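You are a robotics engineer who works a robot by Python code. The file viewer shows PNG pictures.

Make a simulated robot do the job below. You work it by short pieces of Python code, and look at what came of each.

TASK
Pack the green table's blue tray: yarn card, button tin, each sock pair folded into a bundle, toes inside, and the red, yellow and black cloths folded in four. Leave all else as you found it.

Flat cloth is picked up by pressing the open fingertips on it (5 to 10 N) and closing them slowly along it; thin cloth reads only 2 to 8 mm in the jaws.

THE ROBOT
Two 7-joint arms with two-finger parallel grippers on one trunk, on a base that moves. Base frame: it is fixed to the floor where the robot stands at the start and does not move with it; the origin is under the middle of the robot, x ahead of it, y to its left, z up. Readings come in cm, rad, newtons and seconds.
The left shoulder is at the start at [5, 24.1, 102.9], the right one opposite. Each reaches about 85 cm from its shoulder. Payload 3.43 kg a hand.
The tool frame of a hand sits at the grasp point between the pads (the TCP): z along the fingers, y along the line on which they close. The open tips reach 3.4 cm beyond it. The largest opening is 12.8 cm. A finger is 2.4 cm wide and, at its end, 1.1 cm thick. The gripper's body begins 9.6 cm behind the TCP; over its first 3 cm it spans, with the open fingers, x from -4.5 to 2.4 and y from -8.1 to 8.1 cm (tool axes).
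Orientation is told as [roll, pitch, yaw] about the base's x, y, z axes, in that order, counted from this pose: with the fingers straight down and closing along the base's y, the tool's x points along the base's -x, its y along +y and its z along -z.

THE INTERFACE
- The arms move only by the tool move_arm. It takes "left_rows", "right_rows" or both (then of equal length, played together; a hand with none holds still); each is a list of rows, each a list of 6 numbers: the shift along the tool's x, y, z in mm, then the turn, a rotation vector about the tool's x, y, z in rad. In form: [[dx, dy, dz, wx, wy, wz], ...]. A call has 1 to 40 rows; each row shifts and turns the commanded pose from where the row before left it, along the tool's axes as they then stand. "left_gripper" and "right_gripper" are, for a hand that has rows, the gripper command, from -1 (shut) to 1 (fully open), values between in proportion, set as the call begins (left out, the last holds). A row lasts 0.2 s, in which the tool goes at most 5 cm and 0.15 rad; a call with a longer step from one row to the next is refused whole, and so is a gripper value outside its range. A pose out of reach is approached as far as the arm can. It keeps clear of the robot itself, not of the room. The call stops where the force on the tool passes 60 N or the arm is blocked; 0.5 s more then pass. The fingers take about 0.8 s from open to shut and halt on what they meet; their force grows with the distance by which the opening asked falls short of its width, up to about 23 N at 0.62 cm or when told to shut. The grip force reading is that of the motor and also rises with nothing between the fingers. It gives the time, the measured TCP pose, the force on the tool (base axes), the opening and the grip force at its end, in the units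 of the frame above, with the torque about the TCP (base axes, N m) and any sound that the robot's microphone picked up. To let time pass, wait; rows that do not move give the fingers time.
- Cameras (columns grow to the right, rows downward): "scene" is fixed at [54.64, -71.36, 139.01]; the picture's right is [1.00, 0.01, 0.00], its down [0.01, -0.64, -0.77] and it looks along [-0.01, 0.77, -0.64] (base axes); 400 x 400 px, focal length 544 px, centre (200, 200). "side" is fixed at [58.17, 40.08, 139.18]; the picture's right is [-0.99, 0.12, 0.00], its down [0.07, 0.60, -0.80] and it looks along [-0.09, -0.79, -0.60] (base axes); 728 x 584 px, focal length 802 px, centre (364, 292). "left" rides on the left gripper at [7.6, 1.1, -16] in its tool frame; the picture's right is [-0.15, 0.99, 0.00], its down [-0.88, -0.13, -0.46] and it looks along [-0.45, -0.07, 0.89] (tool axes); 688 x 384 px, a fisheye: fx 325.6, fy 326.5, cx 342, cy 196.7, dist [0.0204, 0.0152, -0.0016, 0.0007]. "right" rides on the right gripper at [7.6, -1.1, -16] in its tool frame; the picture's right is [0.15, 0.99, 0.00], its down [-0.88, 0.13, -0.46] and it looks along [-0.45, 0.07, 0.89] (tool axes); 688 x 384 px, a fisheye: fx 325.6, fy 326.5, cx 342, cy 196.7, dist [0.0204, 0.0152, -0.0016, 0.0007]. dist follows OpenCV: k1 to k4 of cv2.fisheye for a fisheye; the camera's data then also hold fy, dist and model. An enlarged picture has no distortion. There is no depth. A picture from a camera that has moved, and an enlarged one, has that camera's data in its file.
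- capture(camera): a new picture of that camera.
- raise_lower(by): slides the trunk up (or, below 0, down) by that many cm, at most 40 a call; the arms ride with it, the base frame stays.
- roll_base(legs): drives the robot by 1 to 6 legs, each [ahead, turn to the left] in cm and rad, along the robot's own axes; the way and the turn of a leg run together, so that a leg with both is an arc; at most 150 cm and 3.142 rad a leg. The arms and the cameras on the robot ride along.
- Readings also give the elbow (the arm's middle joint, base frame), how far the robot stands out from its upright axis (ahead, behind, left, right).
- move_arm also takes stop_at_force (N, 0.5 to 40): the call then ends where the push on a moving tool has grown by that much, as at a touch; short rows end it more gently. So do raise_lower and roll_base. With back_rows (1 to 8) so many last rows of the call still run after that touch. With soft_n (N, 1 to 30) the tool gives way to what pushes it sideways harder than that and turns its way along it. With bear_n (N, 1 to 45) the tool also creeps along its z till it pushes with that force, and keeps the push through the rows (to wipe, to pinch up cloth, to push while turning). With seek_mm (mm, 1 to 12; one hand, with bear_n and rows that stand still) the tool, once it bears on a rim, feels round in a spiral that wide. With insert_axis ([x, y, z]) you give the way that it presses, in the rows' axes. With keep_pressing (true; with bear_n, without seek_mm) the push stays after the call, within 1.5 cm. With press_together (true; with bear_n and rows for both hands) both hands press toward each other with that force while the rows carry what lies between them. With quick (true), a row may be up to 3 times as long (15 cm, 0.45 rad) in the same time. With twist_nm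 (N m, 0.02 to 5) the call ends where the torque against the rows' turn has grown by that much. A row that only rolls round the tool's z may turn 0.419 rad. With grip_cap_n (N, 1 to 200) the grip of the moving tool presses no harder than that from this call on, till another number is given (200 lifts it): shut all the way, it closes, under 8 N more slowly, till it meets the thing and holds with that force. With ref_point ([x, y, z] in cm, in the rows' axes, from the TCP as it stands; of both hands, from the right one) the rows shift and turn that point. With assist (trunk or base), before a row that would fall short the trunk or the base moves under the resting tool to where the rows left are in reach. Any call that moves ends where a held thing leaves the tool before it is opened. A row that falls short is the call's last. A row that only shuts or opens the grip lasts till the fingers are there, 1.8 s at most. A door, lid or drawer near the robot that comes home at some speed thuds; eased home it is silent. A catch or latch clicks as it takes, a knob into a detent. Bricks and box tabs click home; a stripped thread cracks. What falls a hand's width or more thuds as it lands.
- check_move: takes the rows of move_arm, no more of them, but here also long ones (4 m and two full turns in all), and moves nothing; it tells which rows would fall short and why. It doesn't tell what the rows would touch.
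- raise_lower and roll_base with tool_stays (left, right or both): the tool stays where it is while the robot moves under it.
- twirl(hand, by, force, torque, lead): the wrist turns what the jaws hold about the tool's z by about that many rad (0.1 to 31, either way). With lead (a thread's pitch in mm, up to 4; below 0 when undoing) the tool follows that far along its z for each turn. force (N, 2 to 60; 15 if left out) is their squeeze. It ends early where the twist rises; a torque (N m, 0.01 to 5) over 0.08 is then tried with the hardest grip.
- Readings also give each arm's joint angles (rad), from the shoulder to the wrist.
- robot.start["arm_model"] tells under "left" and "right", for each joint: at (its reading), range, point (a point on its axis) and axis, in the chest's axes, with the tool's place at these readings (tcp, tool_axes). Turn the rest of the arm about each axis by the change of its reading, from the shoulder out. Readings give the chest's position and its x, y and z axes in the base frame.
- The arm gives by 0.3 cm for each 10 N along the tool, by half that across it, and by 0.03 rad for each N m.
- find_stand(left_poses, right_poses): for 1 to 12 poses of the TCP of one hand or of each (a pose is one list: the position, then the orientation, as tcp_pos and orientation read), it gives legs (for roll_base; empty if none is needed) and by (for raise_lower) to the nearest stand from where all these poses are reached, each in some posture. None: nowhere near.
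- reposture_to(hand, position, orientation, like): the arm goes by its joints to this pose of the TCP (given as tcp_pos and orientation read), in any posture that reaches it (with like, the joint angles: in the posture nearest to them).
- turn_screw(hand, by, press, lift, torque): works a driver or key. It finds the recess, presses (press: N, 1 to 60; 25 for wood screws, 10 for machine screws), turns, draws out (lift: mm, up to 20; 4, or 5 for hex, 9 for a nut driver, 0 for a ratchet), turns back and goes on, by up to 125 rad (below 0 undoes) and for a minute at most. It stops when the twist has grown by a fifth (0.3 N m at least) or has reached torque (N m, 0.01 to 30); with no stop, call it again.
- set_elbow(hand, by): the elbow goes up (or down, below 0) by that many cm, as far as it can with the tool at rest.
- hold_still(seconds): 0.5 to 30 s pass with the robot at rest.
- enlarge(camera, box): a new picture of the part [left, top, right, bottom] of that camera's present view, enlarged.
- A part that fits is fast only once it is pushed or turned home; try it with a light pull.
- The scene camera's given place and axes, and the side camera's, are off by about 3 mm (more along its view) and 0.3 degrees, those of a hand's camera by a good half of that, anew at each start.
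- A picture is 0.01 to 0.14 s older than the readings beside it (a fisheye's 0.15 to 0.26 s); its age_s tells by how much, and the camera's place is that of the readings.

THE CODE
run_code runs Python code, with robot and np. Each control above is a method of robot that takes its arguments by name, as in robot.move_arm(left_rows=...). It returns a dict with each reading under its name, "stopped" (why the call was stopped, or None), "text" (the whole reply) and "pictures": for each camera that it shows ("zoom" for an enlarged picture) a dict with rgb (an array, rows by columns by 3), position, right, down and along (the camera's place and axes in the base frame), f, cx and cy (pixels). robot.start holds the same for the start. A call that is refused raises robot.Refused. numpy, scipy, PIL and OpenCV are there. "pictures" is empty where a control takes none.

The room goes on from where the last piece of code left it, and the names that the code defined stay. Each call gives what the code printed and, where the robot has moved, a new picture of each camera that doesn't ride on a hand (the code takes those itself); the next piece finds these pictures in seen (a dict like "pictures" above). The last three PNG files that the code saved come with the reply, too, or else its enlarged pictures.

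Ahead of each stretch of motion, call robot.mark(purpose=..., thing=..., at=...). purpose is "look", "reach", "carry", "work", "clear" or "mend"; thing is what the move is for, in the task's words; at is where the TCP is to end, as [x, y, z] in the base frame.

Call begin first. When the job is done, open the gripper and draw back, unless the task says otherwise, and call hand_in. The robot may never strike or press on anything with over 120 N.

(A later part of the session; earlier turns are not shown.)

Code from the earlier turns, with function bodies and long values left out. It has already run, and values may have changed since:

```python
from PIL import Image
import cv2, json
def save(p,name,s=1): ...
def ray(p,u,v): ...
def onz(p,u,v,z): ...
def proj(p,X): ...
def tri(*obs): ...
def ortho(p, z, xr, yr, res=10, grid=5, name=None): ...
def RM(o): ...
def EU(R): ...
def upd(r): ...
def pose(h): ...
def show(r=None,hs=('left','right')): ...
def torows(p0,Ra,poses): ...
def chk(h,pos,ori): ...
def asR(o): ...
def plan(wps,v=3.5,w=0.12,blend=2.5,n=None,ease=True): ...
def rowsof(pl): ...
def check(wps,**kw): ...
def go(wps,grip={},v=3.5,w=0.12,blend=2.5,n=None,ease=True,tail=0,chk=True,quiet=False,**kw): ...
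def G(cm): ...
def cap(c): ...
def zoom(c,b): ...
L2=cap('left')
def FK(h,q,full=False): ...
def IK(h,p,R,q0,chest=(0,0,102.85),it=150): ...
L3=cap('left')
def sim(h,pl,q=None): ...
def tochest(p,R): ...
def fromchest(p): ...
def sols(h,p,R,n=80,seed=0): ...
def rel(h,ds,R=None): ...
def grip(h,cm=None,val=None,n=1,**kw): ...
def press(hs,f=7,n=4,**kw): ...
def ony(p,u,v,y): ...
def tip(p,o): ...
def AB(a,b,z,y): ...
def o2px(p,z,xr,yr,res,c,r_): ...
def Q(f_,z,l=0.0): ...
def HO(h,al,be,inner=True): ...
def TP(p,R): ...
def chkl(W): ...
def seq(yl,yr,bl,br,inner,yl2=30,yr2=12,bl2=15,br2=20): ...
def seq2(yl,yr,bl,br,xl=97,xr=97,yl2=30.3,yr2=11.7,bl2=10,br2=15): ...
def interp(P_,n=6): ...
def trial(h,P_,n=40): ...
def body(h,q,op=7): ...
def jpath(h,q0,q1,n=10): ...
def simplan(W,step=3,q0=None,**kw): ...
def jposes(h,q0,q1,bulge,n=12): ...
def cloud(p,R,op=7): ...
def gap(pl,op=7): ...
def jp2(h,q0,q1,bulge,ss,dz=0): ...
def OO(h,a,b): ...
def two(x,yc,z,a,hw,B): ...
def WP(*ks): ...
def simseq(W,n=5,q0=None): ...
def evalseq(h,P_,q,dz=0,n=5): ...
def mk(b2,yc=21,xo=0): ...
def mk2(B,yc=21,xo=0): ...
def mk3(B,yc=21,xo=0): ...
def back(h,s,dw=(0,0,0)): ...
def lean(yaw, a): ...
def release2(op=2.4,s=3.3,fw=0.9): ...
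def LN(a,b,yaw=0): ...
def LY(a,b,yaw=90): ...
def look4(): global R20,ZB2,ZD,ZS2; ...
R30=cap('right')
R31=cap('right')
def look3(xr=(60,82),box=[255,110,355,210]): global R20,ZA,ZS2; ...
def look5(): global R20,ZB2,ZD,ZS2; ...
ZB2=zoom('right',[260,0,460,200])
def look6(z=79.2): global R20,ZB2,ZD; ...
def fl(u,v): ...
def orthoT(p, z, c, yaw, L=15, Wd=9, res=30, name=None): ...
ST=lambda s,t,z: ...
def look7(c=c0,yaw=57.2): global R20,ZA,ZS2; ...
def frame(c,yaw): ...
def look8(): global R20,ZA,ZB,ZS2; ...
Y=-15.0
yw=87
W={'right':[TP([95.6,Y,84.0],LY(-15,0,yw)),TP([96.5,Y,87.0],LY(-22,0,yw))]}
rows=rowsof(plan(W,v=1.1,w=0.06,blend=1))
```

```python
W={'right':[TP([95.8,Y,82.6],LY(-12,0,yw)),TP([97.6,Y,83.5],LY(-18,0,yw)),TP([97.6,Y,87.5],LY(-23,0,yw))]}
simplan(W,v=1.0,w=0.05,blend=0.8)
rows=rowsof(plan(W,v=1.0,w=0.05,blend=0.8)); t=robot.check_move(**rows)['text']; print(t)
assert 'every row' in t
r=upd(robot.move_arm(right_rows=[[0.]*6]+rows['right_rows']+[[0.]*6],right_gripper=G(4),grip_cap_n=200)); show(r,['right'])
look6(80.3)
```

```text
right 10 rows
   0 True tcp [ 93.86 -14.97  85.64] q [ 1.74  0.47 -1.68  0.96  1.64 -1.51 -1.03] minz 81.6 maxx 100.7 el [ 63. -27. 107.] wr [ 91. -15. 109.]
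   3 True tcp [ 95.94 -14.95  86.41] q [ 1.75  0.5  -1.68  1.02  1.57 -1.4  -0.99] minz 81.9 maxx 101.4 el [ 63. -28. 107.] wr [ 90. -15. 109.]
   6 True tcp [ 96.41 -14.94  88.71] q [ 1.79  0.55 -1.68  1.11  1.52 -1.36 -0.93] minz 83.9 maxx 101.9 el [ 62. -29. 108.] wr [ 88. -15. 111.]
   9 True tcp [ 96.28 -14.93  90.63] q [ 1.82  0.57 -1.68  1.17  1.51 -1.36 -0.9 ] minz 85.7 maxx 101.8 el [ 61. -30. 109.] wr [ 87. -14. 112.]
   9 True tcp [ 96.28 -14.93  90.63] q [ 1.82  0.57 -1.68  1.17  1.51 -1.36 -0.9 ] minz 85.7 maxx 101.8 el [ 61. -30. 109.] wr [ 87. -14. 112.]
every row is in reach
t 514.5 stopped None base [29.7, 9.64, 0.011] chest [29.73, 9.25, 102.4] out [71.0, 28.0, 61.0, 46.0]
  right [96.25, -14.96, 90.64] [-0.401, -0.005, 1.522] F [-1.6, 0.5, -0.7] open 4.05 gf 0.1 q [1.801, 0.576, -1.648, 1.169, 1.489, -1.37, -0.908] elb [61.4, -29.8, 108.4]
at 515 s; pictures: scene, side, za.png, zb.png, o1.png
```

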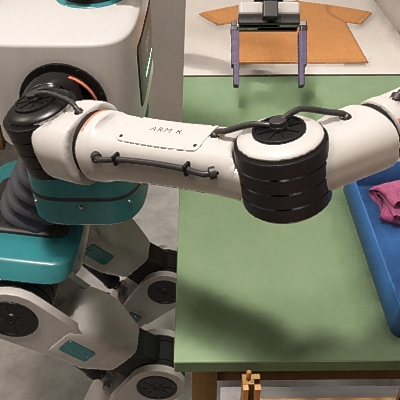

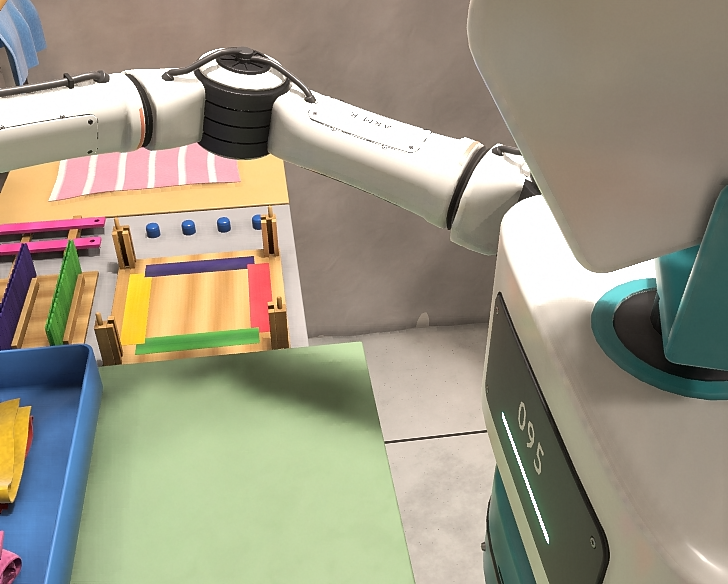

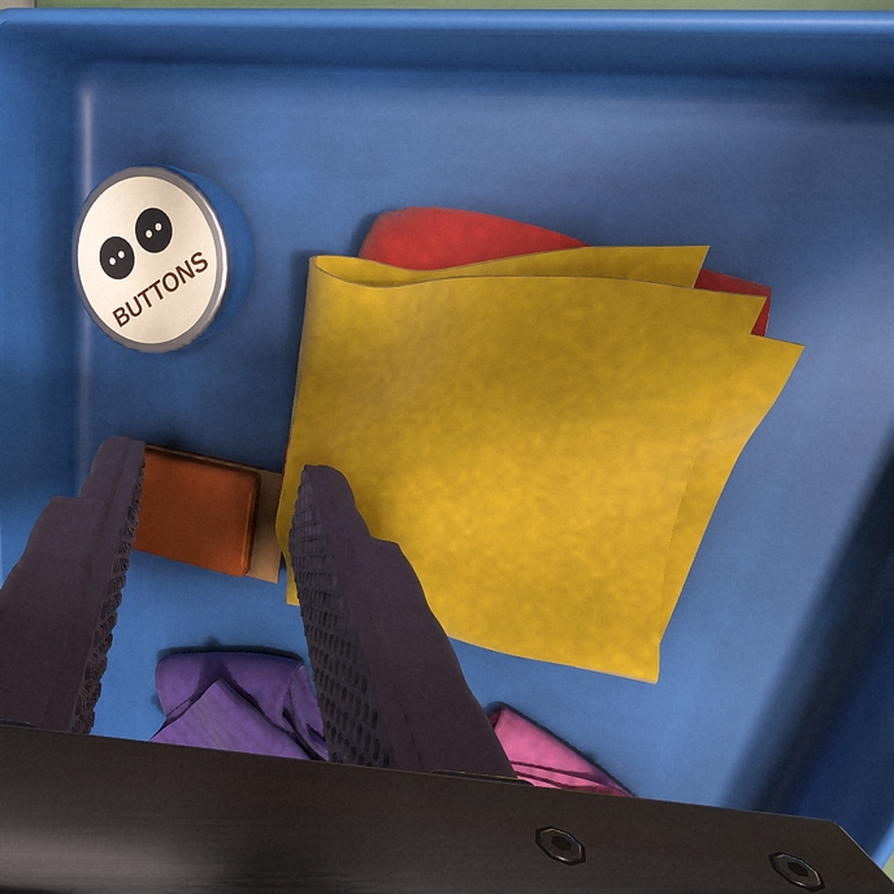

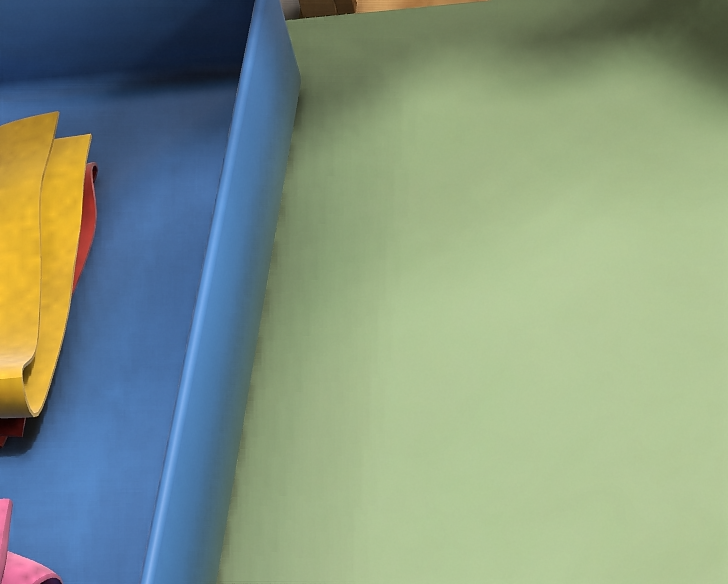

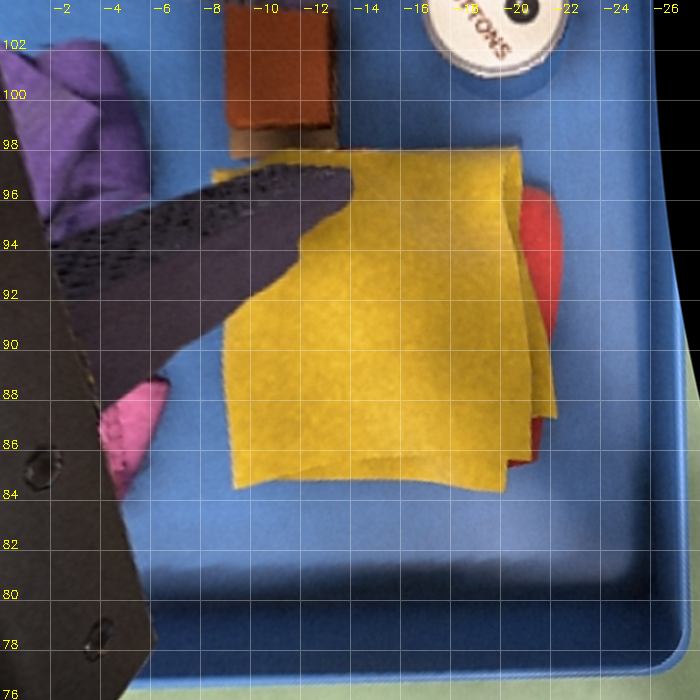

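```python
B=(30,10)
GL=TP([98.8,-7.0,112.3],OO('left',40,B[0])); GR=TP([98.8,-25.1,112.4],OO('right',40,B[1]))
PL=(GL[0]-6.5*GL[1][:,2],GL[1]); PR=(GR[0]-6.5*GR[1][:,2],GR[1])
W={'left':[TP([76,20,91],OO('left',-62,42)),TP([87,6,98],OO('left',-15,35)),PL],
   'right':[TP([94,-18,93],OO('right',-45,2)),TP([93,-23,100],OO('right',-5,6)),PR]}
pl=plan(W,v=3,w=0.12,blend=4); print(len(pl['left']),gap(pl,op=7).round(0))
simplan(W,v=3,w=0.12,blend=4,step=3)
print(check(W,v=3,w=0.12,blend=4))
```

```text
23 [46. 44. 42. 40. 37. 35. 34. 33. 32. 30. 29. 28. 27. 27. 26. 26. 26. 25. 25. 24. 23. 23. 22.]
left 23 rows
   0 True tcp [67.18 34.66 86.82] q [ 1.41  1.47 -1.36  1.98  2.27 -1.24 -1.18] minz 84.3 maxx 75.1 el [ 39.  64. 102.] wr [ 67.  51. 104.]
   3 True tcp [70.98 28.51 90.  ] q [ 1.47  1.34 -1.32  2.09  2.08 -1.06 -1.02] minz 86.4 maxx 77.4 el [ 43.  63. 102.] wr [ 67.  45. 107.]
   6 True tcp [75.16 21.79 93.34] q [ 1.55  1.16 -1.33  2.15  1.74 -0.89 -0.79] minz 88.8 maxx 80.4 el [ 49.  61. 103.] wr [ 66.  37. 109.]
   9 True tcp [79.2  15.66 95.77] q [ 1.57  0.96 -1.38  2.21  1.14 -0.79 -0.45] minz 90.6 maxx 84.2 el [ 54.  58. 103.] wr [ 65.  30. 108.]
  12 True tcp [83.2   9.66 98.12] q [ 1.48  0.72 -1.4   2.16  0.52 -0.87 -0.22] minz 92.7 maxx 87.4 el [ 59.  53. 101.] wr [ 65.  23. 105.]
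  15 True tcp [ 86.43   5.28 100.87] q [ 1.36  0.54 -1.4   2.03 -0.02 -0.88 -0.17] minz 92.8 maxx 89.3 el [62. 48. 97.] wr [ 67.  18. 101.]
  18 True tcp [ 89.32   1.63 103.82] q [ 1.24  0.37 -1.37  1.8  -0.56 -0.78 -0.08] minz 91.7 maxx 93.6 el [63. 43. 93.] wr [70. 14. 97.]
  21 True tcp [ 91.92  -1.65 106.47] q [ 1.18  0.18 -1.32  1.46 -1.18 -0.68  0.2 ] minz 92.0 maxx 97.1 el [63. 37. 91.] wr [76. 10. 94.]
  22 True tcp [ 92.24  -2.05 106.79] q [ 1.18  0.16 -1.32  1.41 -1.26 -0.69  0.26] minz 92.1 maxx 97.4 el [63. 37. 91.] wr [77. 10. 94.]
right 23 rows
   0 True tcp [ 95.97 -15.13  90.91] q [ 1.81  0.6  -1.65  1.22  1.48 -1.36 -0.89] minz 85.9 maxx 101.6 el [ 61. -31. 108.] wr [ 86. -15. 112.]
   3 True tcp [ 93.81 -16.62  93.15] q [ 1.84  0.8  -1.65  1.53  1.35 -1.25 -0.77] minz 87.7 maxx 99.5 el [ 57. -36. 108.] wr [ 80. -17. 113.]
   6 True tcp [ 91.65 -18.37  95.56] q [ 1.86  1.   -1.64  1.81  1.16 -1.12 -0.66] minz 89.9 maxx 97.3 el [ 53. -40. 107.] wr [ 74. -19. 112.]
   9 True tcp [ 90.69 -20.54  97.66] q [ 1.8   1.19 -1.64  2.02  0.82 -0.92 -0.51] minz 92.0 maxx 95.8 el [ 48. -43. 105.] wr [ 70. -22. 108.]
  12 True tcp [ 89.9  -22.73  99.74] q [ 1.66  1.35 -1.62  2.11  0.32 -0.7  -0.22] minz 93.3 maxx 94.0 el [ 44. -45. 103.] wr [ 67. -25. 104.]
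  15 True tcp [ 90.09 -24.28 101.85] q [ 1.45  1.39 -1.56  2.08 -0.4  -0.61  0.3 ] minz 92.2 maxx 94.0 el [ 43. -45. 102.] wr [ 67. -27.  99.]
  18 True tcp [ 90.71 -25.55 103.98] q [ 1.29  1.33 -1.5   1.93 -1.05 -0.72  0.79] minz 91.3 maxx 95.6 el [ 44. -44. 100.] wr [ 69. -29.  95.]
  21 True tcp [ 91.27 -26.68 105.9 ] q [ 1.23  1.23 -1.5   1.73 -1.43 -0.92  1.07] minz 91.4 maxx 96.7 el [ 47. -43.  99.] wr [ 73. -31.  92.]
  22 True tcp [ 91.33 -26.82 106.13] q [ 1.23  1.22 -1.5   1.7  -1.46 -0.95  1.1 ] minz 91.4 maxx 96.9 el [ 47. -43.  98.] wr [ 74. -31.  91.]
23 rows: every row is in reach
at 515 s; pictures: scene, side
```

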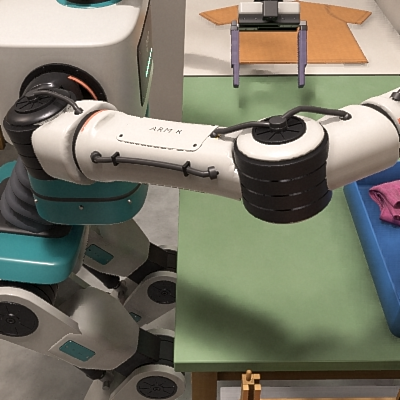

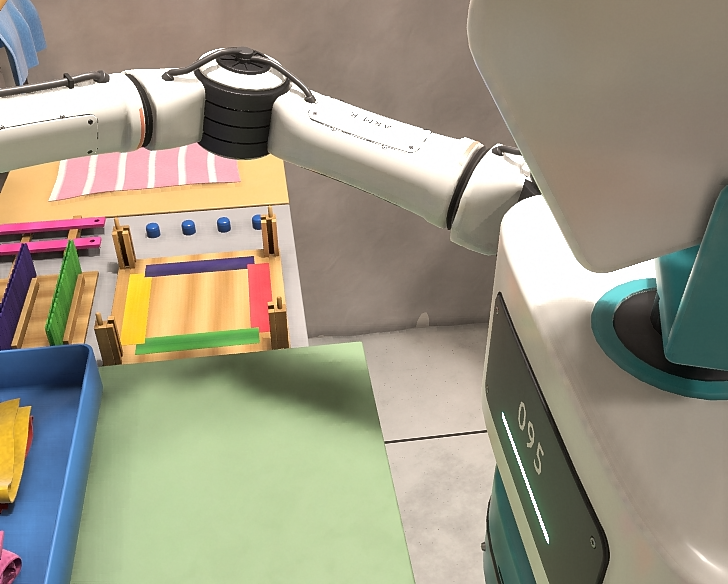

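```python
S0=cap('scene'); S1=cap('side')
for uv in [(277,298),(108,313),(270,207),(120,218)]:
    print(uv,tri((S0,249,371),(S1,*uv)),[onz(S1,*uv,z).round(1) for z in (78,82,86)])
ZS=zoom('side',[0,180,320,400]); save(ZS,'a.png',1.3)
```

```text
(277, 298) (array([ 59.79, -34.4 ,  82.35]), [0.24, 0.24]) [array([ 59.7, -40.1,  78. ]), array([ 59.6, -34.8,  82. ]), array([ 59.5, -29.6,  86. ])]
(108, 313) (array([ 69.04, -32.39,  82.75]), [9.11, 9.11]) [array([ 80.2, -39.5,  78. ]), array([ 78.8, -34.3,  82. ]), array([ 77.3, -29.1,  86. ])]
(270, 207) (array([ 59.4 , -40.13,  91.15]), [0.2, 0.2]) [array([ 60. , -62.1,  78. ]), array([ 59.9, -55.5,  82. ]), array([ 59.8, -48.8,  86. ])]
(120, 218) (array([ 67.6 , -38.22,  91.23]), [8.46, 8.46]) [array([ 81.5, -61.6,  78. ]), array([ 79.9, -55. ,  82. ]), array([ 78.4, -48.3,  86. ])]
at 515 s; pictures: a.png
```

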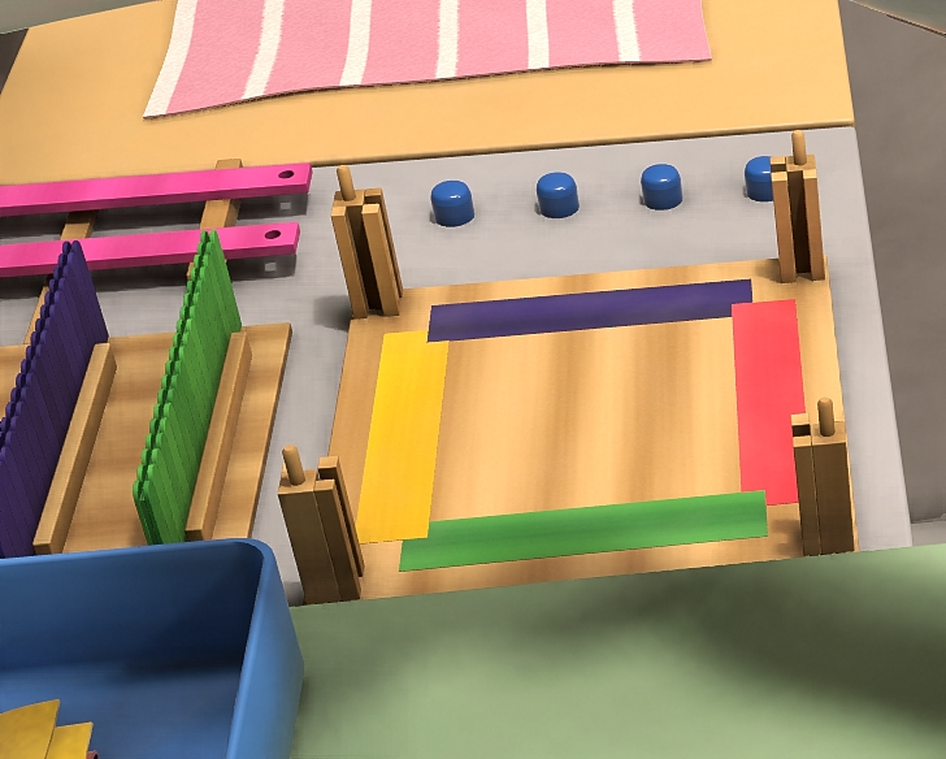

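```python
robot.mark(purpose='reach',thing='black cloth',at=GL[0].round(1).tolist())
go(W,grip={'left':G(6),'right':G(6)},v=3,w=0.12,blend=4,tail=2)
L21=cap('left'); R21=cap('right')
def bright(p,g=0.55):
    a=np.asarray(p['rgb']).astype(float)/255; return (255*a**g).astype(np.uint8)
Image.fromarray(bright(L21)).resize((1032,576),Image.LANCZOS).save('a.png'); Image.fromarray(bright(R21)).resize((1032,576),Image.LANCZOS).save('b.png')
```

```text
t 519.6 stopped None base [29.7, 9.64, 0.011] chest [29.73, 9.26, 102.52] out [68.0, 28.0, 34.0, 59.0]
  left [92.4, -2.0, 106.77] [2.196, 0.328, -1.991] F [-0.9, -1.4, 2.5] open 6.02 gf 0.0 q [1.171, 0.159, -1.304, 1.408, -1.269, -0.668, 0.262] elb [63.2, 36.6, 91.0]
  right [91.42, -26.72, 106.16] [-2.26, 0.115, 1.705] F [-1.4, -0.4, 1.8] open 6.05 gf 0.1 q [1.213, 1.215, -1.478, 1.695, -1.466, -0.944, 1.094] elb [47.0, -43.1, 98.2]
at 520 s; pictures: scene, side, a.png, b.png
```

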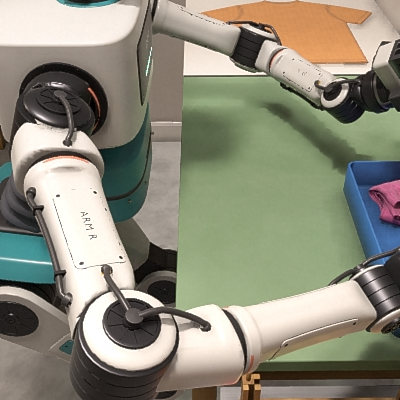

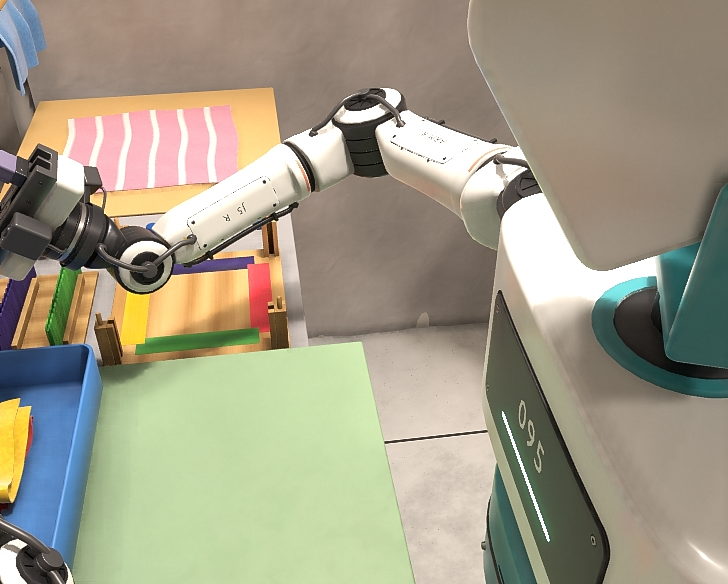

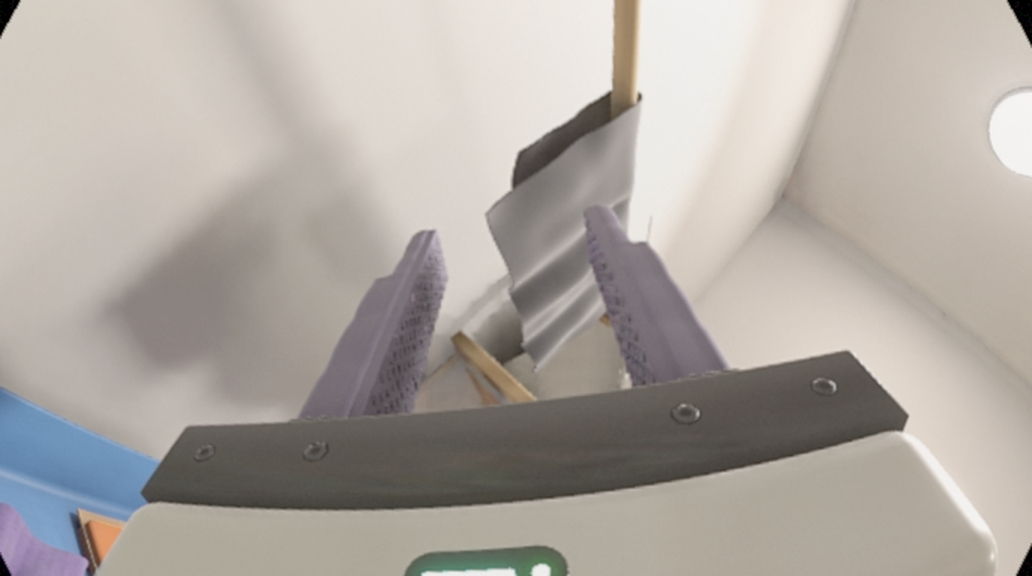

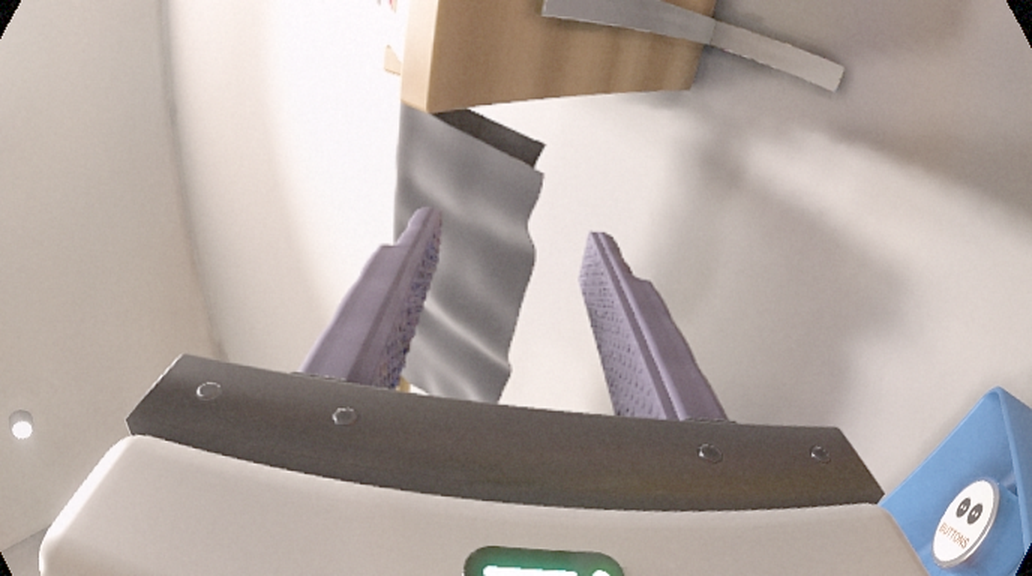

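```python
ZL=zoom('left',[280,50,490,260]); ZR=zoom('right',[220,55,440,275])
Image.fromarray(np.hstack([bright(ZL,0.7),bright(ZR,0.7)])).save('a.png'); print(ZL['rgb'].shape,ZR['rgb'].shape)
print(tri((L21,537/1.5,370/1.5),(R21,543/1.5,173/1.5)))
for x in (98,98.8,99.6):
    o,dd=ray(L21,487/1.5,214/1.5); print((o+dd*(x-o[0])/dd[0]).round(2))
print(np.asarray(L21['rgb'])[150:160,355:365].mean((0,1)),np.asarray(R21['rgb'])[170:180,310:320].mean((0,1)))
```

```text
(688, 688, 3) (688, 688, 3)
(array([ 98.76, -27.46, 111.14]), [0.21, 0.21])
[ 98.    -5.02 109.89]
[ 98.8   -6.03 110.38]
[ 99.6   -7.03 110.87]
[91.37 84.66 81.33] [90.04 82.89 82.28]
at 520 s; pictures: a.png
```

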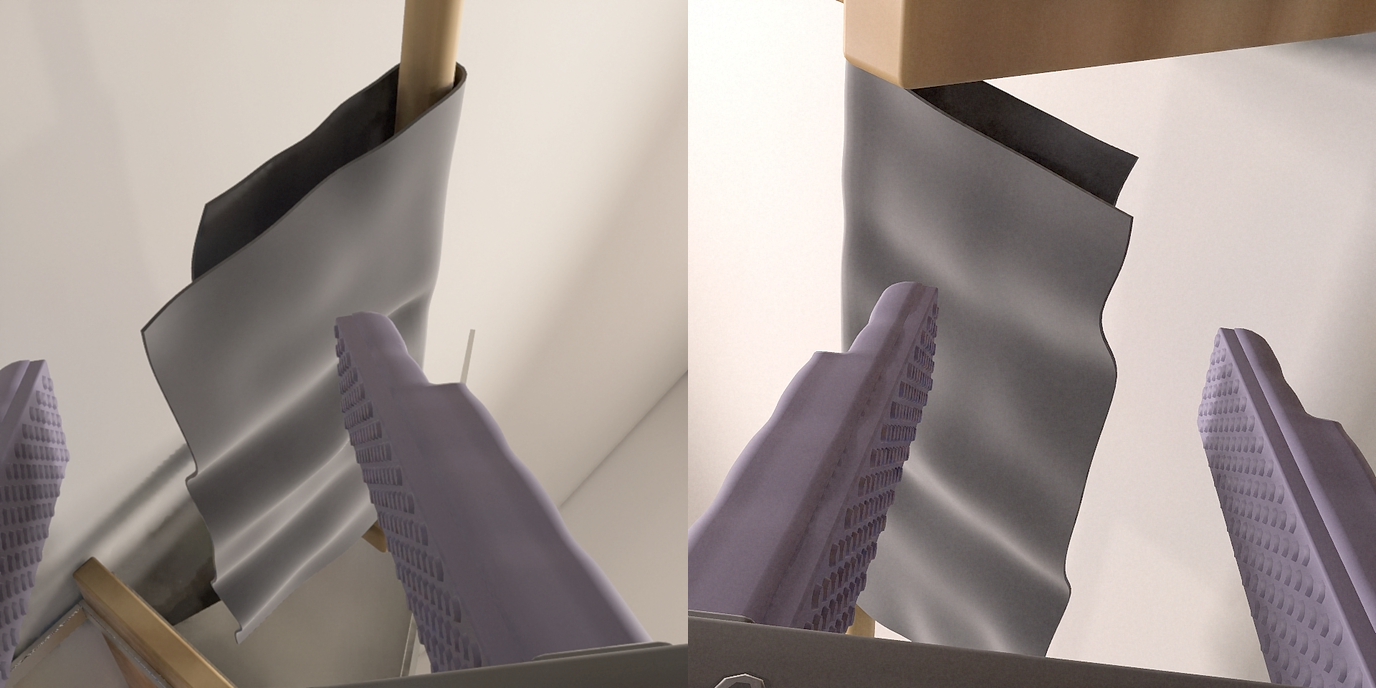

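```python
print(tri((ZL,238,643),(ZR,445,217)))
print('w1',tri((ZL,192,478),(ZR,382,587)),'w2',tri((ZL,215,582),(ZR,420,348)))
P0=np.array([98.3,-5.4,110.1]); cands=[]
for k,v in list(globals().items()):
    if isinstance(v,dict) and 'rgb' in v and 'position' in v:
        try:
            dvec=P0-np.array(v['position']); 
            if dvec@np.array(v['along'])<=0.2*np.linalg.norm(dvec): continue
            uv=proj(v,P0[None,None])[0,0]; h,w=v['rgb'].shape[:2]
            if 10<uv[0]<w-10 and 10<uv[1]<h-10: cands.append((k,uv,np.round(v['position'],0),round(v['f'])))
        except Exception as e: pass
for c in cands: print(c)
```

```text
(array([ 98.56, -27.56, 110.82]), [0.14, 0.14])
w1 (array([ 98.85, -13.7 , 110.62]), [0.17, 0.17]) w2 (array([ 99.46, -23.01, 111.18]), [0.04, 0.04])
('L1', array([304.1 , 316.51]), array([ 27.,  11., 121.]), 326)
('ZL1', array([308.61, 623.21]), array([ 27.,  11., 121.]), 416)
('L2', array([274.39, 121.53]), array([ 29.,  11., 118.]), 326)
('ZL2', array([251.24, 329.07]), array([ 29.,  11., 118.]), 402)
('L3', array([155.25, 121.14]), array([ 59.,  21., 118.]), 326)
('ZL', array([144.41, 329.59]), array([ 84.,  13., 101.]), 946)
('L7', array([362.34, 372.44]), array([76., 57., 97.]), 326)
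('L10', array([477.28, 306.32]), array([ 67.,  41., 118.]), 326)
('R21', array([329.68, 298.38]), array([ 80., -37.,  98.]), 326)
('L20', array([548.44, 337.53]), array([68., 50., 93.]), 326)
('R30', array([382.05,  60.43]), array([ 80., -12.,  98.]), 326)
('L21', array([324.97, 142.47]), array([ 84.,  13., 101.]), 326)
('R31', array([387.66,  74.77]), array([ 85., -10., 102.]), 326)
('L22', array([480.08, 293.64]), array([ 67.,  43., 117.]), 326)
at 520 s; pictures: none, as the robot has not moved
```

```python
ims=[]
for k in ('R30','R31','L3','L21'):
    v=globals()[k]; uv=proj(v,P0[None,None])[0,0]; u0,v0=int(uv[0])-40,max(0,int(uv[1])-40)
    im=cv2.resize(bright(v,0.7)[v0:v0+80,u0:u0+80],(480,480),interpolation=cv2.INTER_CUBIC)
    cv2.circle(im,(int((uv[0]-u0)*6),int((uv[1]-v0)*6)),4,(255,0,0),1); ims.append(im); print(k,u0,v0)
Image.fromarray(np.hstack(ims)).save('a.png')
```

```text
R30 342 20
R31 347 34
L3 115 81
L21 284 102
at 520 s; pictures: a.png
```

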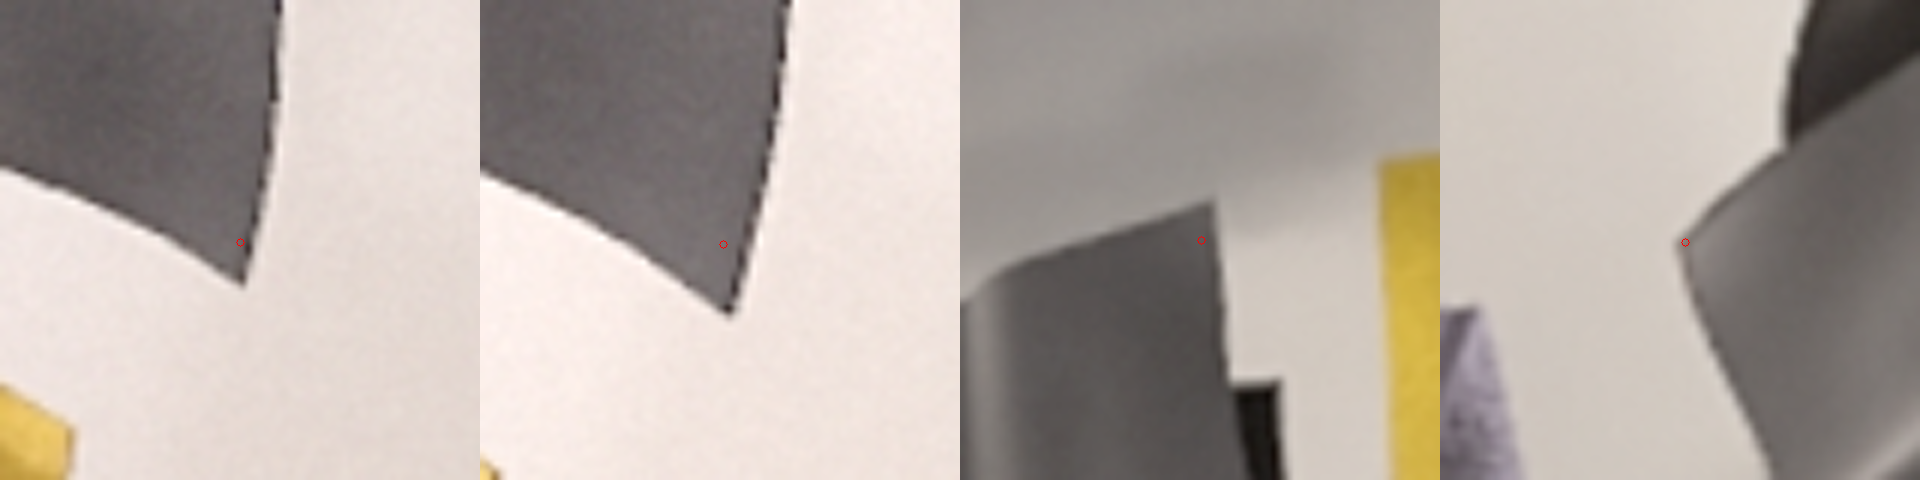

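```python
CL,e=tri((R30,342+245/6,20+287/6),(R31,347+252/6,34+317/6),(ZL,141,331)); print(CL,e)
print(tri((R30,342+245/6,20+287/6),(R31,347+252/6,34+317/6),(ZL,141,331),(L3,115+254/6,81+200/6)))
# hem points near the corners, assuming level hem
for uv in [(141,331),(149,360),(157,385),(170,415)]: print('L',onz(ZL,*uv,CL[2]).round(2),onz(ZL,*uv,CL[2]+0.25).round(2))
for uv in [(445,217),(440,255),(430,280),(413,320)]: print('R',onz(ZR,*uv,110.85).round(2))
for uv in [(342+245/6,20+287/6),(342+268/6,20+180/6),(342+280/6,20+80/6),(342+282/6,20)]: print('R30',onz(R30,*uv,CL[2]).round(2))
Image.fromarray(np.asarray(L2['rgb']).astype(np.uint8)).resize((1032,576),Image.LANCZOS).save('a.png')
```

```text
[ 98.03  -4.99 109.76] [0.03, 0.04, 0.05]
(array([ 97.96,  -4.91, 109.61]), [0.16, 0.11, 0.15, 0.35])
L [ 97.93  -4.89 109.76] [ 98.33  -5.4  110.01]
L [ 97.9   -6.   109.76] [ 98.31  -6.54 110.01]
L [ 97.83  -6.98 109.76] [ 98.23  -7.55 110.01]
L [ 97.56  -8.09 109.76] [ 97.95  -8.69 110.01]
R [ 98.86 -27.45 110.85]
R [ 98.98 -26.32 110.85]
R [ 98.74 -25.63 110.85]
R [ 98.29 -24.52 110.85]
R30 [ 98.06  -5.01 109.76]
R30 [ 98.07  -6.29 109.76]
R30 [ 97.89  -7.46 109.76]
R30 [ 97.62  -8.37 109.76]
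at 520 s; pictures: a.png
```

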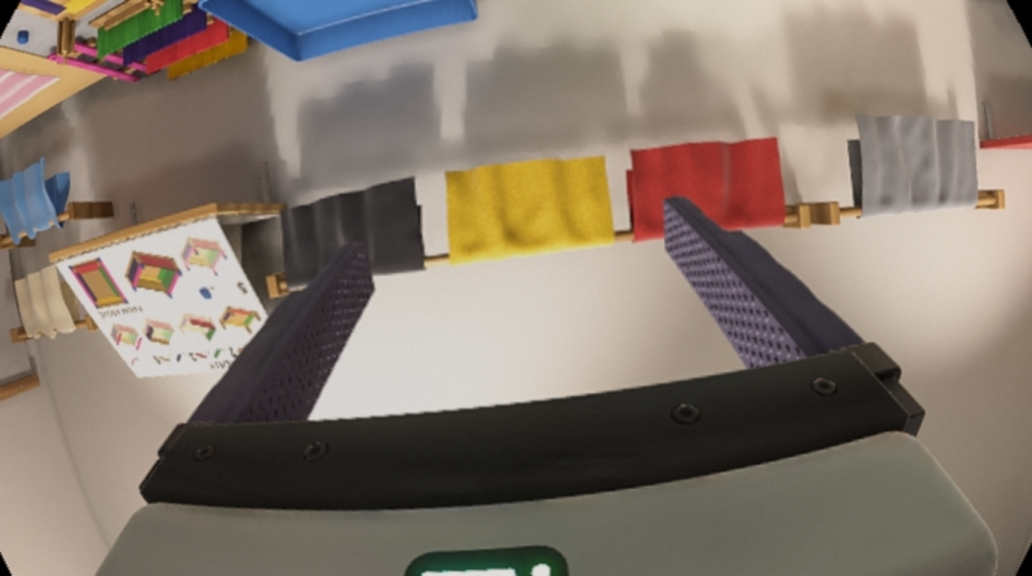

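```python
for B in [(30,10),(24,14)]:
    print('B',B)
    g={'left':TP([98.15,-7.2,111.8],OO('left',40,B[0])),'right':TP([98.8,-25.4,112.85],OO('right',40,B[1]))}
    ks=[g,two(90,-14.5,115.5,22,9.2,B),two(82,-8,116,-2,9.3,B),two(78,6,111.3,-28,9.4,B),two(78.3,21.3,104,-46,9.5,B),two(77.3,21.3,100.9,-50,9.5,B),two(74,21.3,98.2,-56,9.5,B),two(68.7,21.3,93,-68,9.5,B),two(62.8,21.3,86.5,-84,9.5,B),two(67,21.3,85.3,-97,9.7,B),two(71.3,21.3,83,-110,9.8,B),two(74.6,21.3,79.9,-120,9.85,B)]
    Wk=WP(*ks); simseq(Wk,n=6); print(gap(Wk,op=1).round(1)); print([round(min(cloud(*a,1)[:,2].min(),cloud(*b,1)[:,2].min()),1) for a,b in zip(Wk['left'],Wk['right'])])
```

```text
B (30, 10)
left True tcp [ 95.9  -5.5 109.9] q [ 1.27  0.   -1.29  1.15 -1.32 -0.62  0.38] marg 0.40 el [64. 32. 94.] wr [80.  6. 97.]
left True tcp [ 87.3  -3.6 114.4] q [ 1.37  0.15 -1.22  1.74 -0.31 -0.91 -0.38] marg 0.40 el [65. 36. 97.] wr [ 68.   8. 107.]
left True tcp [ 79.1   3.  116.1] q [ 1.52  0.27 -1.01  2.11  0.39 -1.4  -0.49] marg 0.40 el [ 65.  40. 102.] wr [ 59.  15. 117.]
left True tcp [ 75.4  17.1 112.7] q [ 1.47  0.61 -0.62  2.23  1.12 -1.6  -0.53] marg 0.28 el [ 61.  50. 102.] wr [ 57.  29. 122.]
left True tcp [ 76.3  32.5 106.1] q [ 1.16  1.01 -0.32  2.06  1.57 -1.58 -0.88] marg 0.28 el [51. 59. 97.] wr [ 62.  44. 121.]
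left True tcp [ 75.4  32.5 103.2] q [ 1.07  1.04 -0.31  2.1   1.6  -1.57 -0.86] marg 0.42 el [50. 60. 96.] wr [ 62.  44. 119.]
left True tcp [ 72.4  32.5 100.6] q [ 1.    1.1  -0.28  2.16  1.69 -1.58 -0.8 ] marg 0.35 el [48. 61. 96.] wr [ 61.  44. 118.]
left True tcp [67.6 32.5 95.7] q [ 0.84  1.2  -0.24  2.24  1.82 -1.58 -0.72] marg 0.27 el [44. 62. 96.] wr [ 60.  44. 115.]
left True tcp [62.5 32.5 89.4] q [ 0.62  1.3  -0.23  2.29  1.93 -1.56 -0.69] marg 0.23 el [41. 63. 96.] wr [ 60.  44. 110.]
left True tcp [67.4 32.7 88.2] q [ 0.88  1.01 -0.48  1.95  1.88 -1.83 -0.65] marg 0.18 el [49. 59. 93.] wr [ 70.  45. 109.]
left True tcp [72.3 32.8 85.8] q [ 1.02  0.81 -0.64  1.56  1.83 -1.99 -0.71] marg 0.02 el [54. 55. 92.] wr [ 79.  45. 105.]
left True tcp [76.1 32.9 82.4] q [ 1.17  0.69 -0.9   1.18  1.86 -2.01 -0.85] marg 0.00 el [58. 52. 94.] wr [ 86.  45. 100.]
right True tcp [ 96.2 -26.  110.7] q [ 1.32  1.09 -1.44  1.54 -1.44 -0.81  1.11] marg 0.82 el [ 51. -41.  99.] wr [ 78. -30.  96.]
right True tcp [ 86.9 -24.3 114.2] q [ 1.51  1.45 -1.4   2.11 -0.54 -0.54  0.4 ] marg 0.40 el [ 41. -45. 103.] wr [ 65. -28. 106.]
right True tcp [ 78.7 -17.9 116.1] q [ 1.9   1.44 -1.28  2.39  0.84 -0.96 -0.48] marg 0.12 el [ 41. -45. 105.] wr [ 55. -22. 117.]
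right True tcp [ 75.   -4.  112.9] q [ 2.1   0.84 -1.24  2.26  1.26 -1.55 -0.24] marg 0.11 el [ 54. -37. 114.] wr [ 55.  -8. 124.]
right True tcp [ 76.   11.2 106.4] q [ 2.05  0.31 -1.35  1.89  1.35 -1.6  -0.04] marg 0.26 el [ 62. -22. 117.] wr [ 60.   7. 123.]
right True tcp [ 75.1  11.2 103.5] q [ 2.    0.31 -1.36  1.92  1.37 -1.6  -0.01] marg 0.40 el [ 62. -22. 116.] wr [ 60.   7. 121.]
right True tcp [ 72.1  11.2 101. ] q [ 1.98  0.31 -1.35  1.97  1.45 -1.62  0.06] marg 0.39 el [ 62. -22. 115.] wr [ 59.   7. 120.]
right True tcp [67.4 11.2 96.1] q [ 1.89  0.31 -1.34  2.02  1.58 -1.62  0.15] marg 0.39 el [ 63. -22. 113.] wr [ 59.   7. 118.]
right True tcp [62.5 11.2 89.8] q [ 1.75  0.31 -1.37  2.06  1.7  -1.56  0.2 ] marg 0.39 el [ 65. -22. 108.] wr [ 60.   7. 113.]
right True tcp [67.4 11.  88.6] q [ 1.66  0.3  -1.38  1.74  1.83 -1.61 -0.08] marg 0.40 el [ 65. -22. 105.] wr [ 70.   7. 112.]
right True tcp [72.4 10.9 86.1] q [ 1.58  0.2  -1.4   1.32  1.92 -1.72 -0.36] marg 0.29 el [ 66. -19. 103.] wr [ 80.   7. 108.]
right True tcp [76.3 10.9 82.8] q [ 1.52  0.03 -1.43  0.85  1.96 -1.84 -0.62] marg 0.16 el [ 66. -14. 101.] wr [ 88.   7. 103.]
[18.2 18.4 18.6 18.8 19.  19.  19.  19.  19.  19.4 19.6 19.7]
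[np.float64(92.1), np.float64(100.5), np.float64(108.3), np.float64(108.9), np.float64(103.2), np.float64(100.2), np.float64(97.6), np.float64(92.6), np.float64(86.4), np.float64(85.2), np.float64(82.6), np.float64(79.4)]
B (24, 14)
left True tcp [ 95.8  -5.8 109.8] q [ 1.24 -0.07 -1.27  1.1  -1.3  -0.72  0.31] marg 0.33 el [64. 29. 93.] wr [79.  4. 96.]
left True tcp [ 87.1  -3.9 114.3] q [ 1.26  0.03 -1.13  1.72 -0.42 -1.   -0.49] marg 0.33 el [64. 33. 94.] wr [ 67.   6. 106.]
left True tcp [ 78.9   2.7 116.1] q [ 1.37  0.06 -0.88  2.08  0.18 -1.6  -0.68] marg 0.40 el [65. 34. 97.] wr [ 57.  12. 117.]
left True tcp [ 75.3  16.8 112.8] q [ 1.35  0.26 -0.43  2.23  0.83 -2.01 -0.67] marg 0.00 el [64. 41. 98.] wr [ 56.  26. 123.]
left True tcp [ 76.1  32.2 106.2] q [ 1.13  0.64 -0.1   2.1   1.28 -2.01 -0.85] marg 0.00 el [58. 52. 94.] wr [ 61.  42. 122.]
left True tcp [ 75.3  32.2 103.3] q [ 1.05  0.66 -0.1   2.13  1.32 -2.01 -0.82] marg 0.00 el [57. 53. 92.] wr [ 61.  42. 120.]
left True tcp [ 72.3  32.2 100.8] q [ 1.    0.74 -0.1   2.19  1.45 -2.01 -0.72] marg 0.00 el [55. 54. 92.] wr [ 60.  42. 119.]
left True tcp [67.5 32.2 95.9] q [ 0.88  0.83 -0.09  2.27  1.62 -2.01 -0.58] marg 0.00 el [52. 56. 91.] wr [ 59.  42. 116.]
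left True tcp [62.5 32.2 89.6] q [ 0.67  0.89 -0.08  2.31  1.75 -2.01 -0.49] marg 0.00 el [48. 58. 88.] wr [ 60.  42. 111.]
left True tcp [67.4 32.4 88.4] q [ 0.9   0.87 -0.42  1.97  1.77 -2.01 -0.56] marg 0.00 el [52. 57. 91.] wr [ 70.  42. 110.]
left True tcp [72.4 32.5 85.9] q [ 1.11  0.79 -0.75  1.56  1.81 -2.01 -0.69] marg 0.00 el [55. 55. 94.] wr [ 80.  42. 106.]
left True tcp [76.2 32.5 82.6] q [ 1.27  0.67 -1.04  1.17  1.87 -2.01 -0.86] marg 0.00 el [59. 52. 96.] wr [ 87.  42. 101.]
right True tcp [ 96.3 -26.2 110.7] q [ 1.34  1.11 -1.46  1.49 -1.58 -0.78  1.26] marg 0.82 el [ 50. -42.  99.] wr [ 79. -32.  96.]
right True tcp [ 86.9 -24.5 114.3] q [ 1.52  1.48 -1.41  2.07 -0.68 -0.43  0.55] marg 0.44 el [ 40. -45. 103.] wr [ 66. -30. 106.]
right True tcp [ 78.7 -18.1 116.1] q [ 1.91  1.49 -1.29  2.36  0.92 -0.84 -0.58] marg 0.15 el [ 39. -46. 104.] wr [ 56. -24. 117.]
right True tcp [ 75.1  -4.2 112.8] q [ 2.09  0.91 -1.25  2.27  1.3  -1.45 -0.29] marg 0.14 el [ 52. -38. 113.] wr [ 55. -10. 124.]
right True tcp [ 76.   11.  106.4] q [ 2.05  0.37 -1.36  1.93  1.36 -1.52 -0.06] marg 0.25 el [ 61. -24. 117.] wr [ 60.   5. 123.]
right True tcp [ 75.2  11.  103.4] q [ 2.01  0.38 -1.38  1.96  1.38 -1.51 -0.03] marg 0.49 el [ 62. -24. 115.] wr [ 60.   5. 121.]
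right True tcp [ 72.2  11.  100.9] q [ 1.98  0.38 -1.36  2.01  1.46 -1.53  0.04] marg 0.48 el [ 62. -24. 115.] wr [ 59.   5. 120.]
right True tcp [67.5 11.  96.1] q [ 1.9   0.38 -1.36  2.07  1.59 -1.52  0.13] marg 0.44 el [ 63. -24. 113.] wr [ 59.   5. 117.]
right True tcp [62.5 11.  89.8] q [ 1.76  0.38 -1.39  2.1   1.7  -1.47  0.18] marg 0.41 el [ 64. -24. 108.] wr [ 60.   5. 113.]
right True tcp [67.4 10.8 88.6] q [ 1.66  0.37 -1.4   1.78  1.85 -1.52 -0.1 ] marg 0.41 el [ 64. -24. 106.] wr [ 70.   5. 111.]
right True tcp [72.4 10.7 86.1] q [ 1.58  0.26 -1.42  1.37  1.96 -1.64 -0.37] marg 0.37 el [ 65. -21. 103.] wr [ 80.   5. 108.]
right True tcp [76.3 10.6 82.8] q [ 1.51  0.1  -1.44  0.93  2.01 -1.77 -0.6 ] marg 0.23 el [ 66. -16. 101.] wr [ 88.   5. 103.]
[18.2 18.4 18.6 18.8 19.  19.  19.  19.  19.  19.4 19.6 19.7]
[np.float64(92.3), np.float64(100.5), np.float64(108.3), np.float64(109.3), np.float64(103.2), np.float64(100.2), np.float64(97.6), np.float64(92.6), np.float64(86.4), np.float64(85.2), np.float64(82.6), np.float64(79.4)]
at 520 s; pictures: none, as the robot has not moved
```

```python
B=(30,10)
g={'left':TP([98.15,-7.2,111.8],OO('left',40,B[0])),'right':TP([98.8,-25.4,112.85],OO('right',40,B[1]))}
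W={h:[(g[h][0]-3.5*g[h][1][:,2],g[h][1]),g[h]] for h in g}
go(W,v=1.5,blend=1,tail=2)
def lookh():
    global ZL,ZR
    ZL=zoom('left',[250,50,470,240]); ZR=zoom('right',[230,50,450,240])
    Image.fromarray(np.hstack([bright(ZL,0.7),bright(ZR,0.7)])).save('a.png')
lookh()
```

```text
t 521.5 stopped None base [29.7, 9.64, 0.011] chest [29.74, 9.26, 102.48] out [72.0, 28.0, 30.0, 57.0]
  left [95.89, -5.45, 109.91] [2.194, 0.326, -1.981] F [-0.5, -1.8, 1.8] open 6.02 gf 0.1 q [1.267, 0.0, -1.281, 1.154, -1.302, -0.611, 0.351] elb [64.3, 31.7, 93.8]
  right [96.2, -26.12, 110.67] [-2.258, 0.115, 1.703] F [-1.5, -2.4, 1.6] open 6.05 gf 0.1 q [1.344, 1.098, -1.471, 1.539, -1.433, -0.813, 1.117] elb [50.6, -41.4, 99.1]
at 522 s; pictures: scene, side, a.png
```

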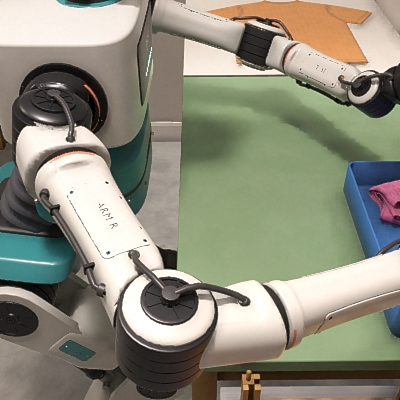

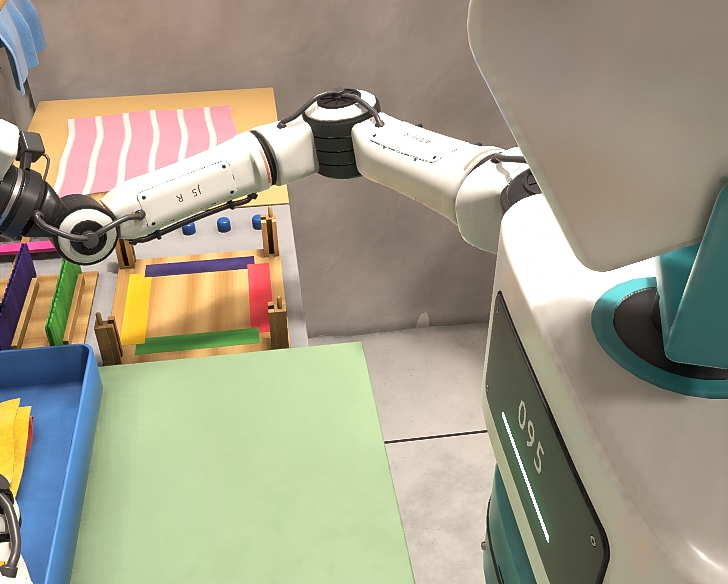

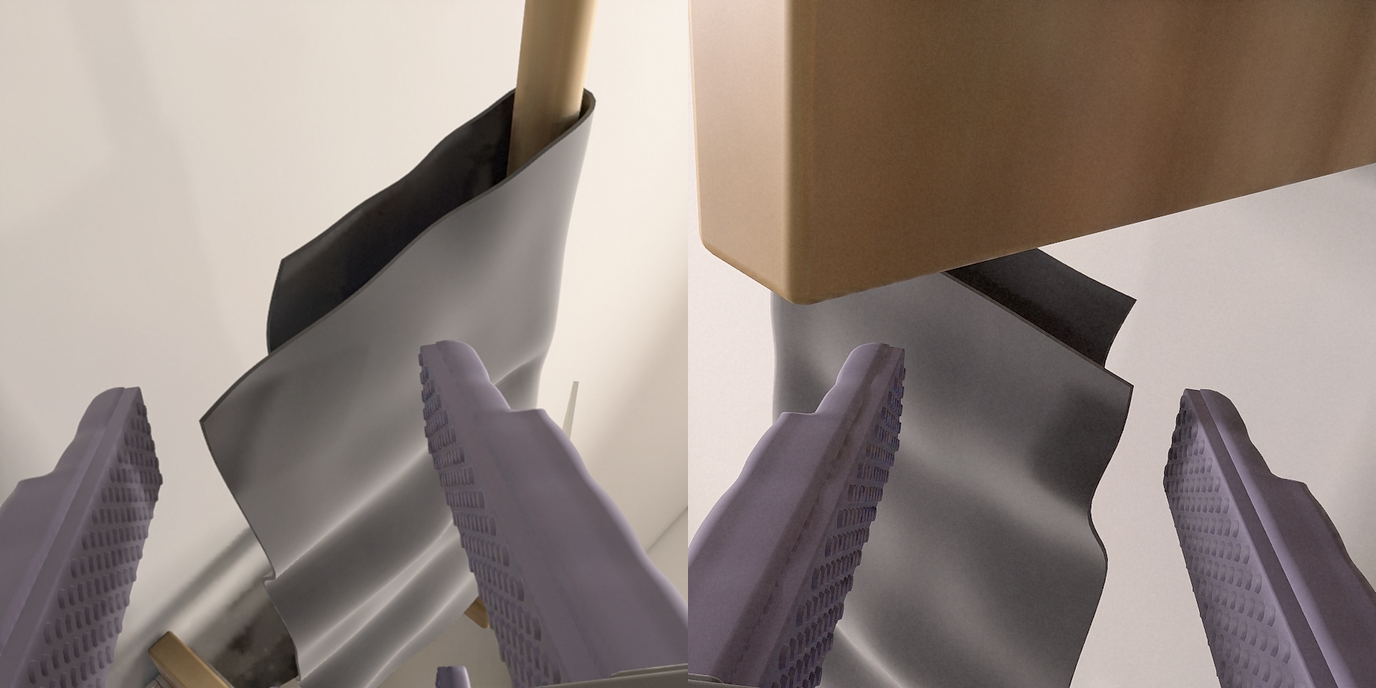

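```python
cr,e=tri((ZR,1134-688,386),(R21,543/1.5,173/1.5),(L21,280+238*210/688,50+643*210/688)); print(cr,e)
cl,e=tri((ZL,201,420),(R30,342+245/6,20+287/6),(R31,347+252/6,34+317/6)); print(cl,e)
for h,c in(('left',cl),('right',cr)):
    p,R=pose(h); print(h,'corner in tool',(R.T@(c-p)).round(2))
if abs(cr[0]-98.7)<0.6 and abs(cl[0]-98)<0.5:
    grip(['left','right'],val=-1,n=5,grip_cap_n=200); lookh()
```

```text
[ 99.09 -27.33 110.94] [0.06, 0.16, 0.12]
[ 98.05  -4.98 109.75] [0.01, 0.03, 0.03]
left corner in tool [ 1.17 -1.51  1.13]
right corner in tool [1.6  1.65 2.14]
t 523.7 stopped None base [29.7, 9.64, 0.011] chest [29.74, 9.26, 102.48] out [70.0, 28.0, 30.0, 57.0]
  left [95.89, -5.47, 109.92] [2.197, 0.321, -1.981] F [-0.5, -0.7, 1.9] open 0.2 gf 22.9 q [1.267, -0.003, -1.281, 1.15, -1.307, -0.616, 0.356] elb [64.3, 31.6, 93.7]
  right [96.2, -26.11, 110.68] [-2.258, 0.115, 1.703] F [-1.0, -1.5, 1.7] open 0.2 gf 23.3 q [1.344, 1.098, -1.471, 1.539, -1.433, -0.813, 1.115] elb [50.6, -41.4, 99.1]
at 524 s; pictures: scene, side, a.png
```

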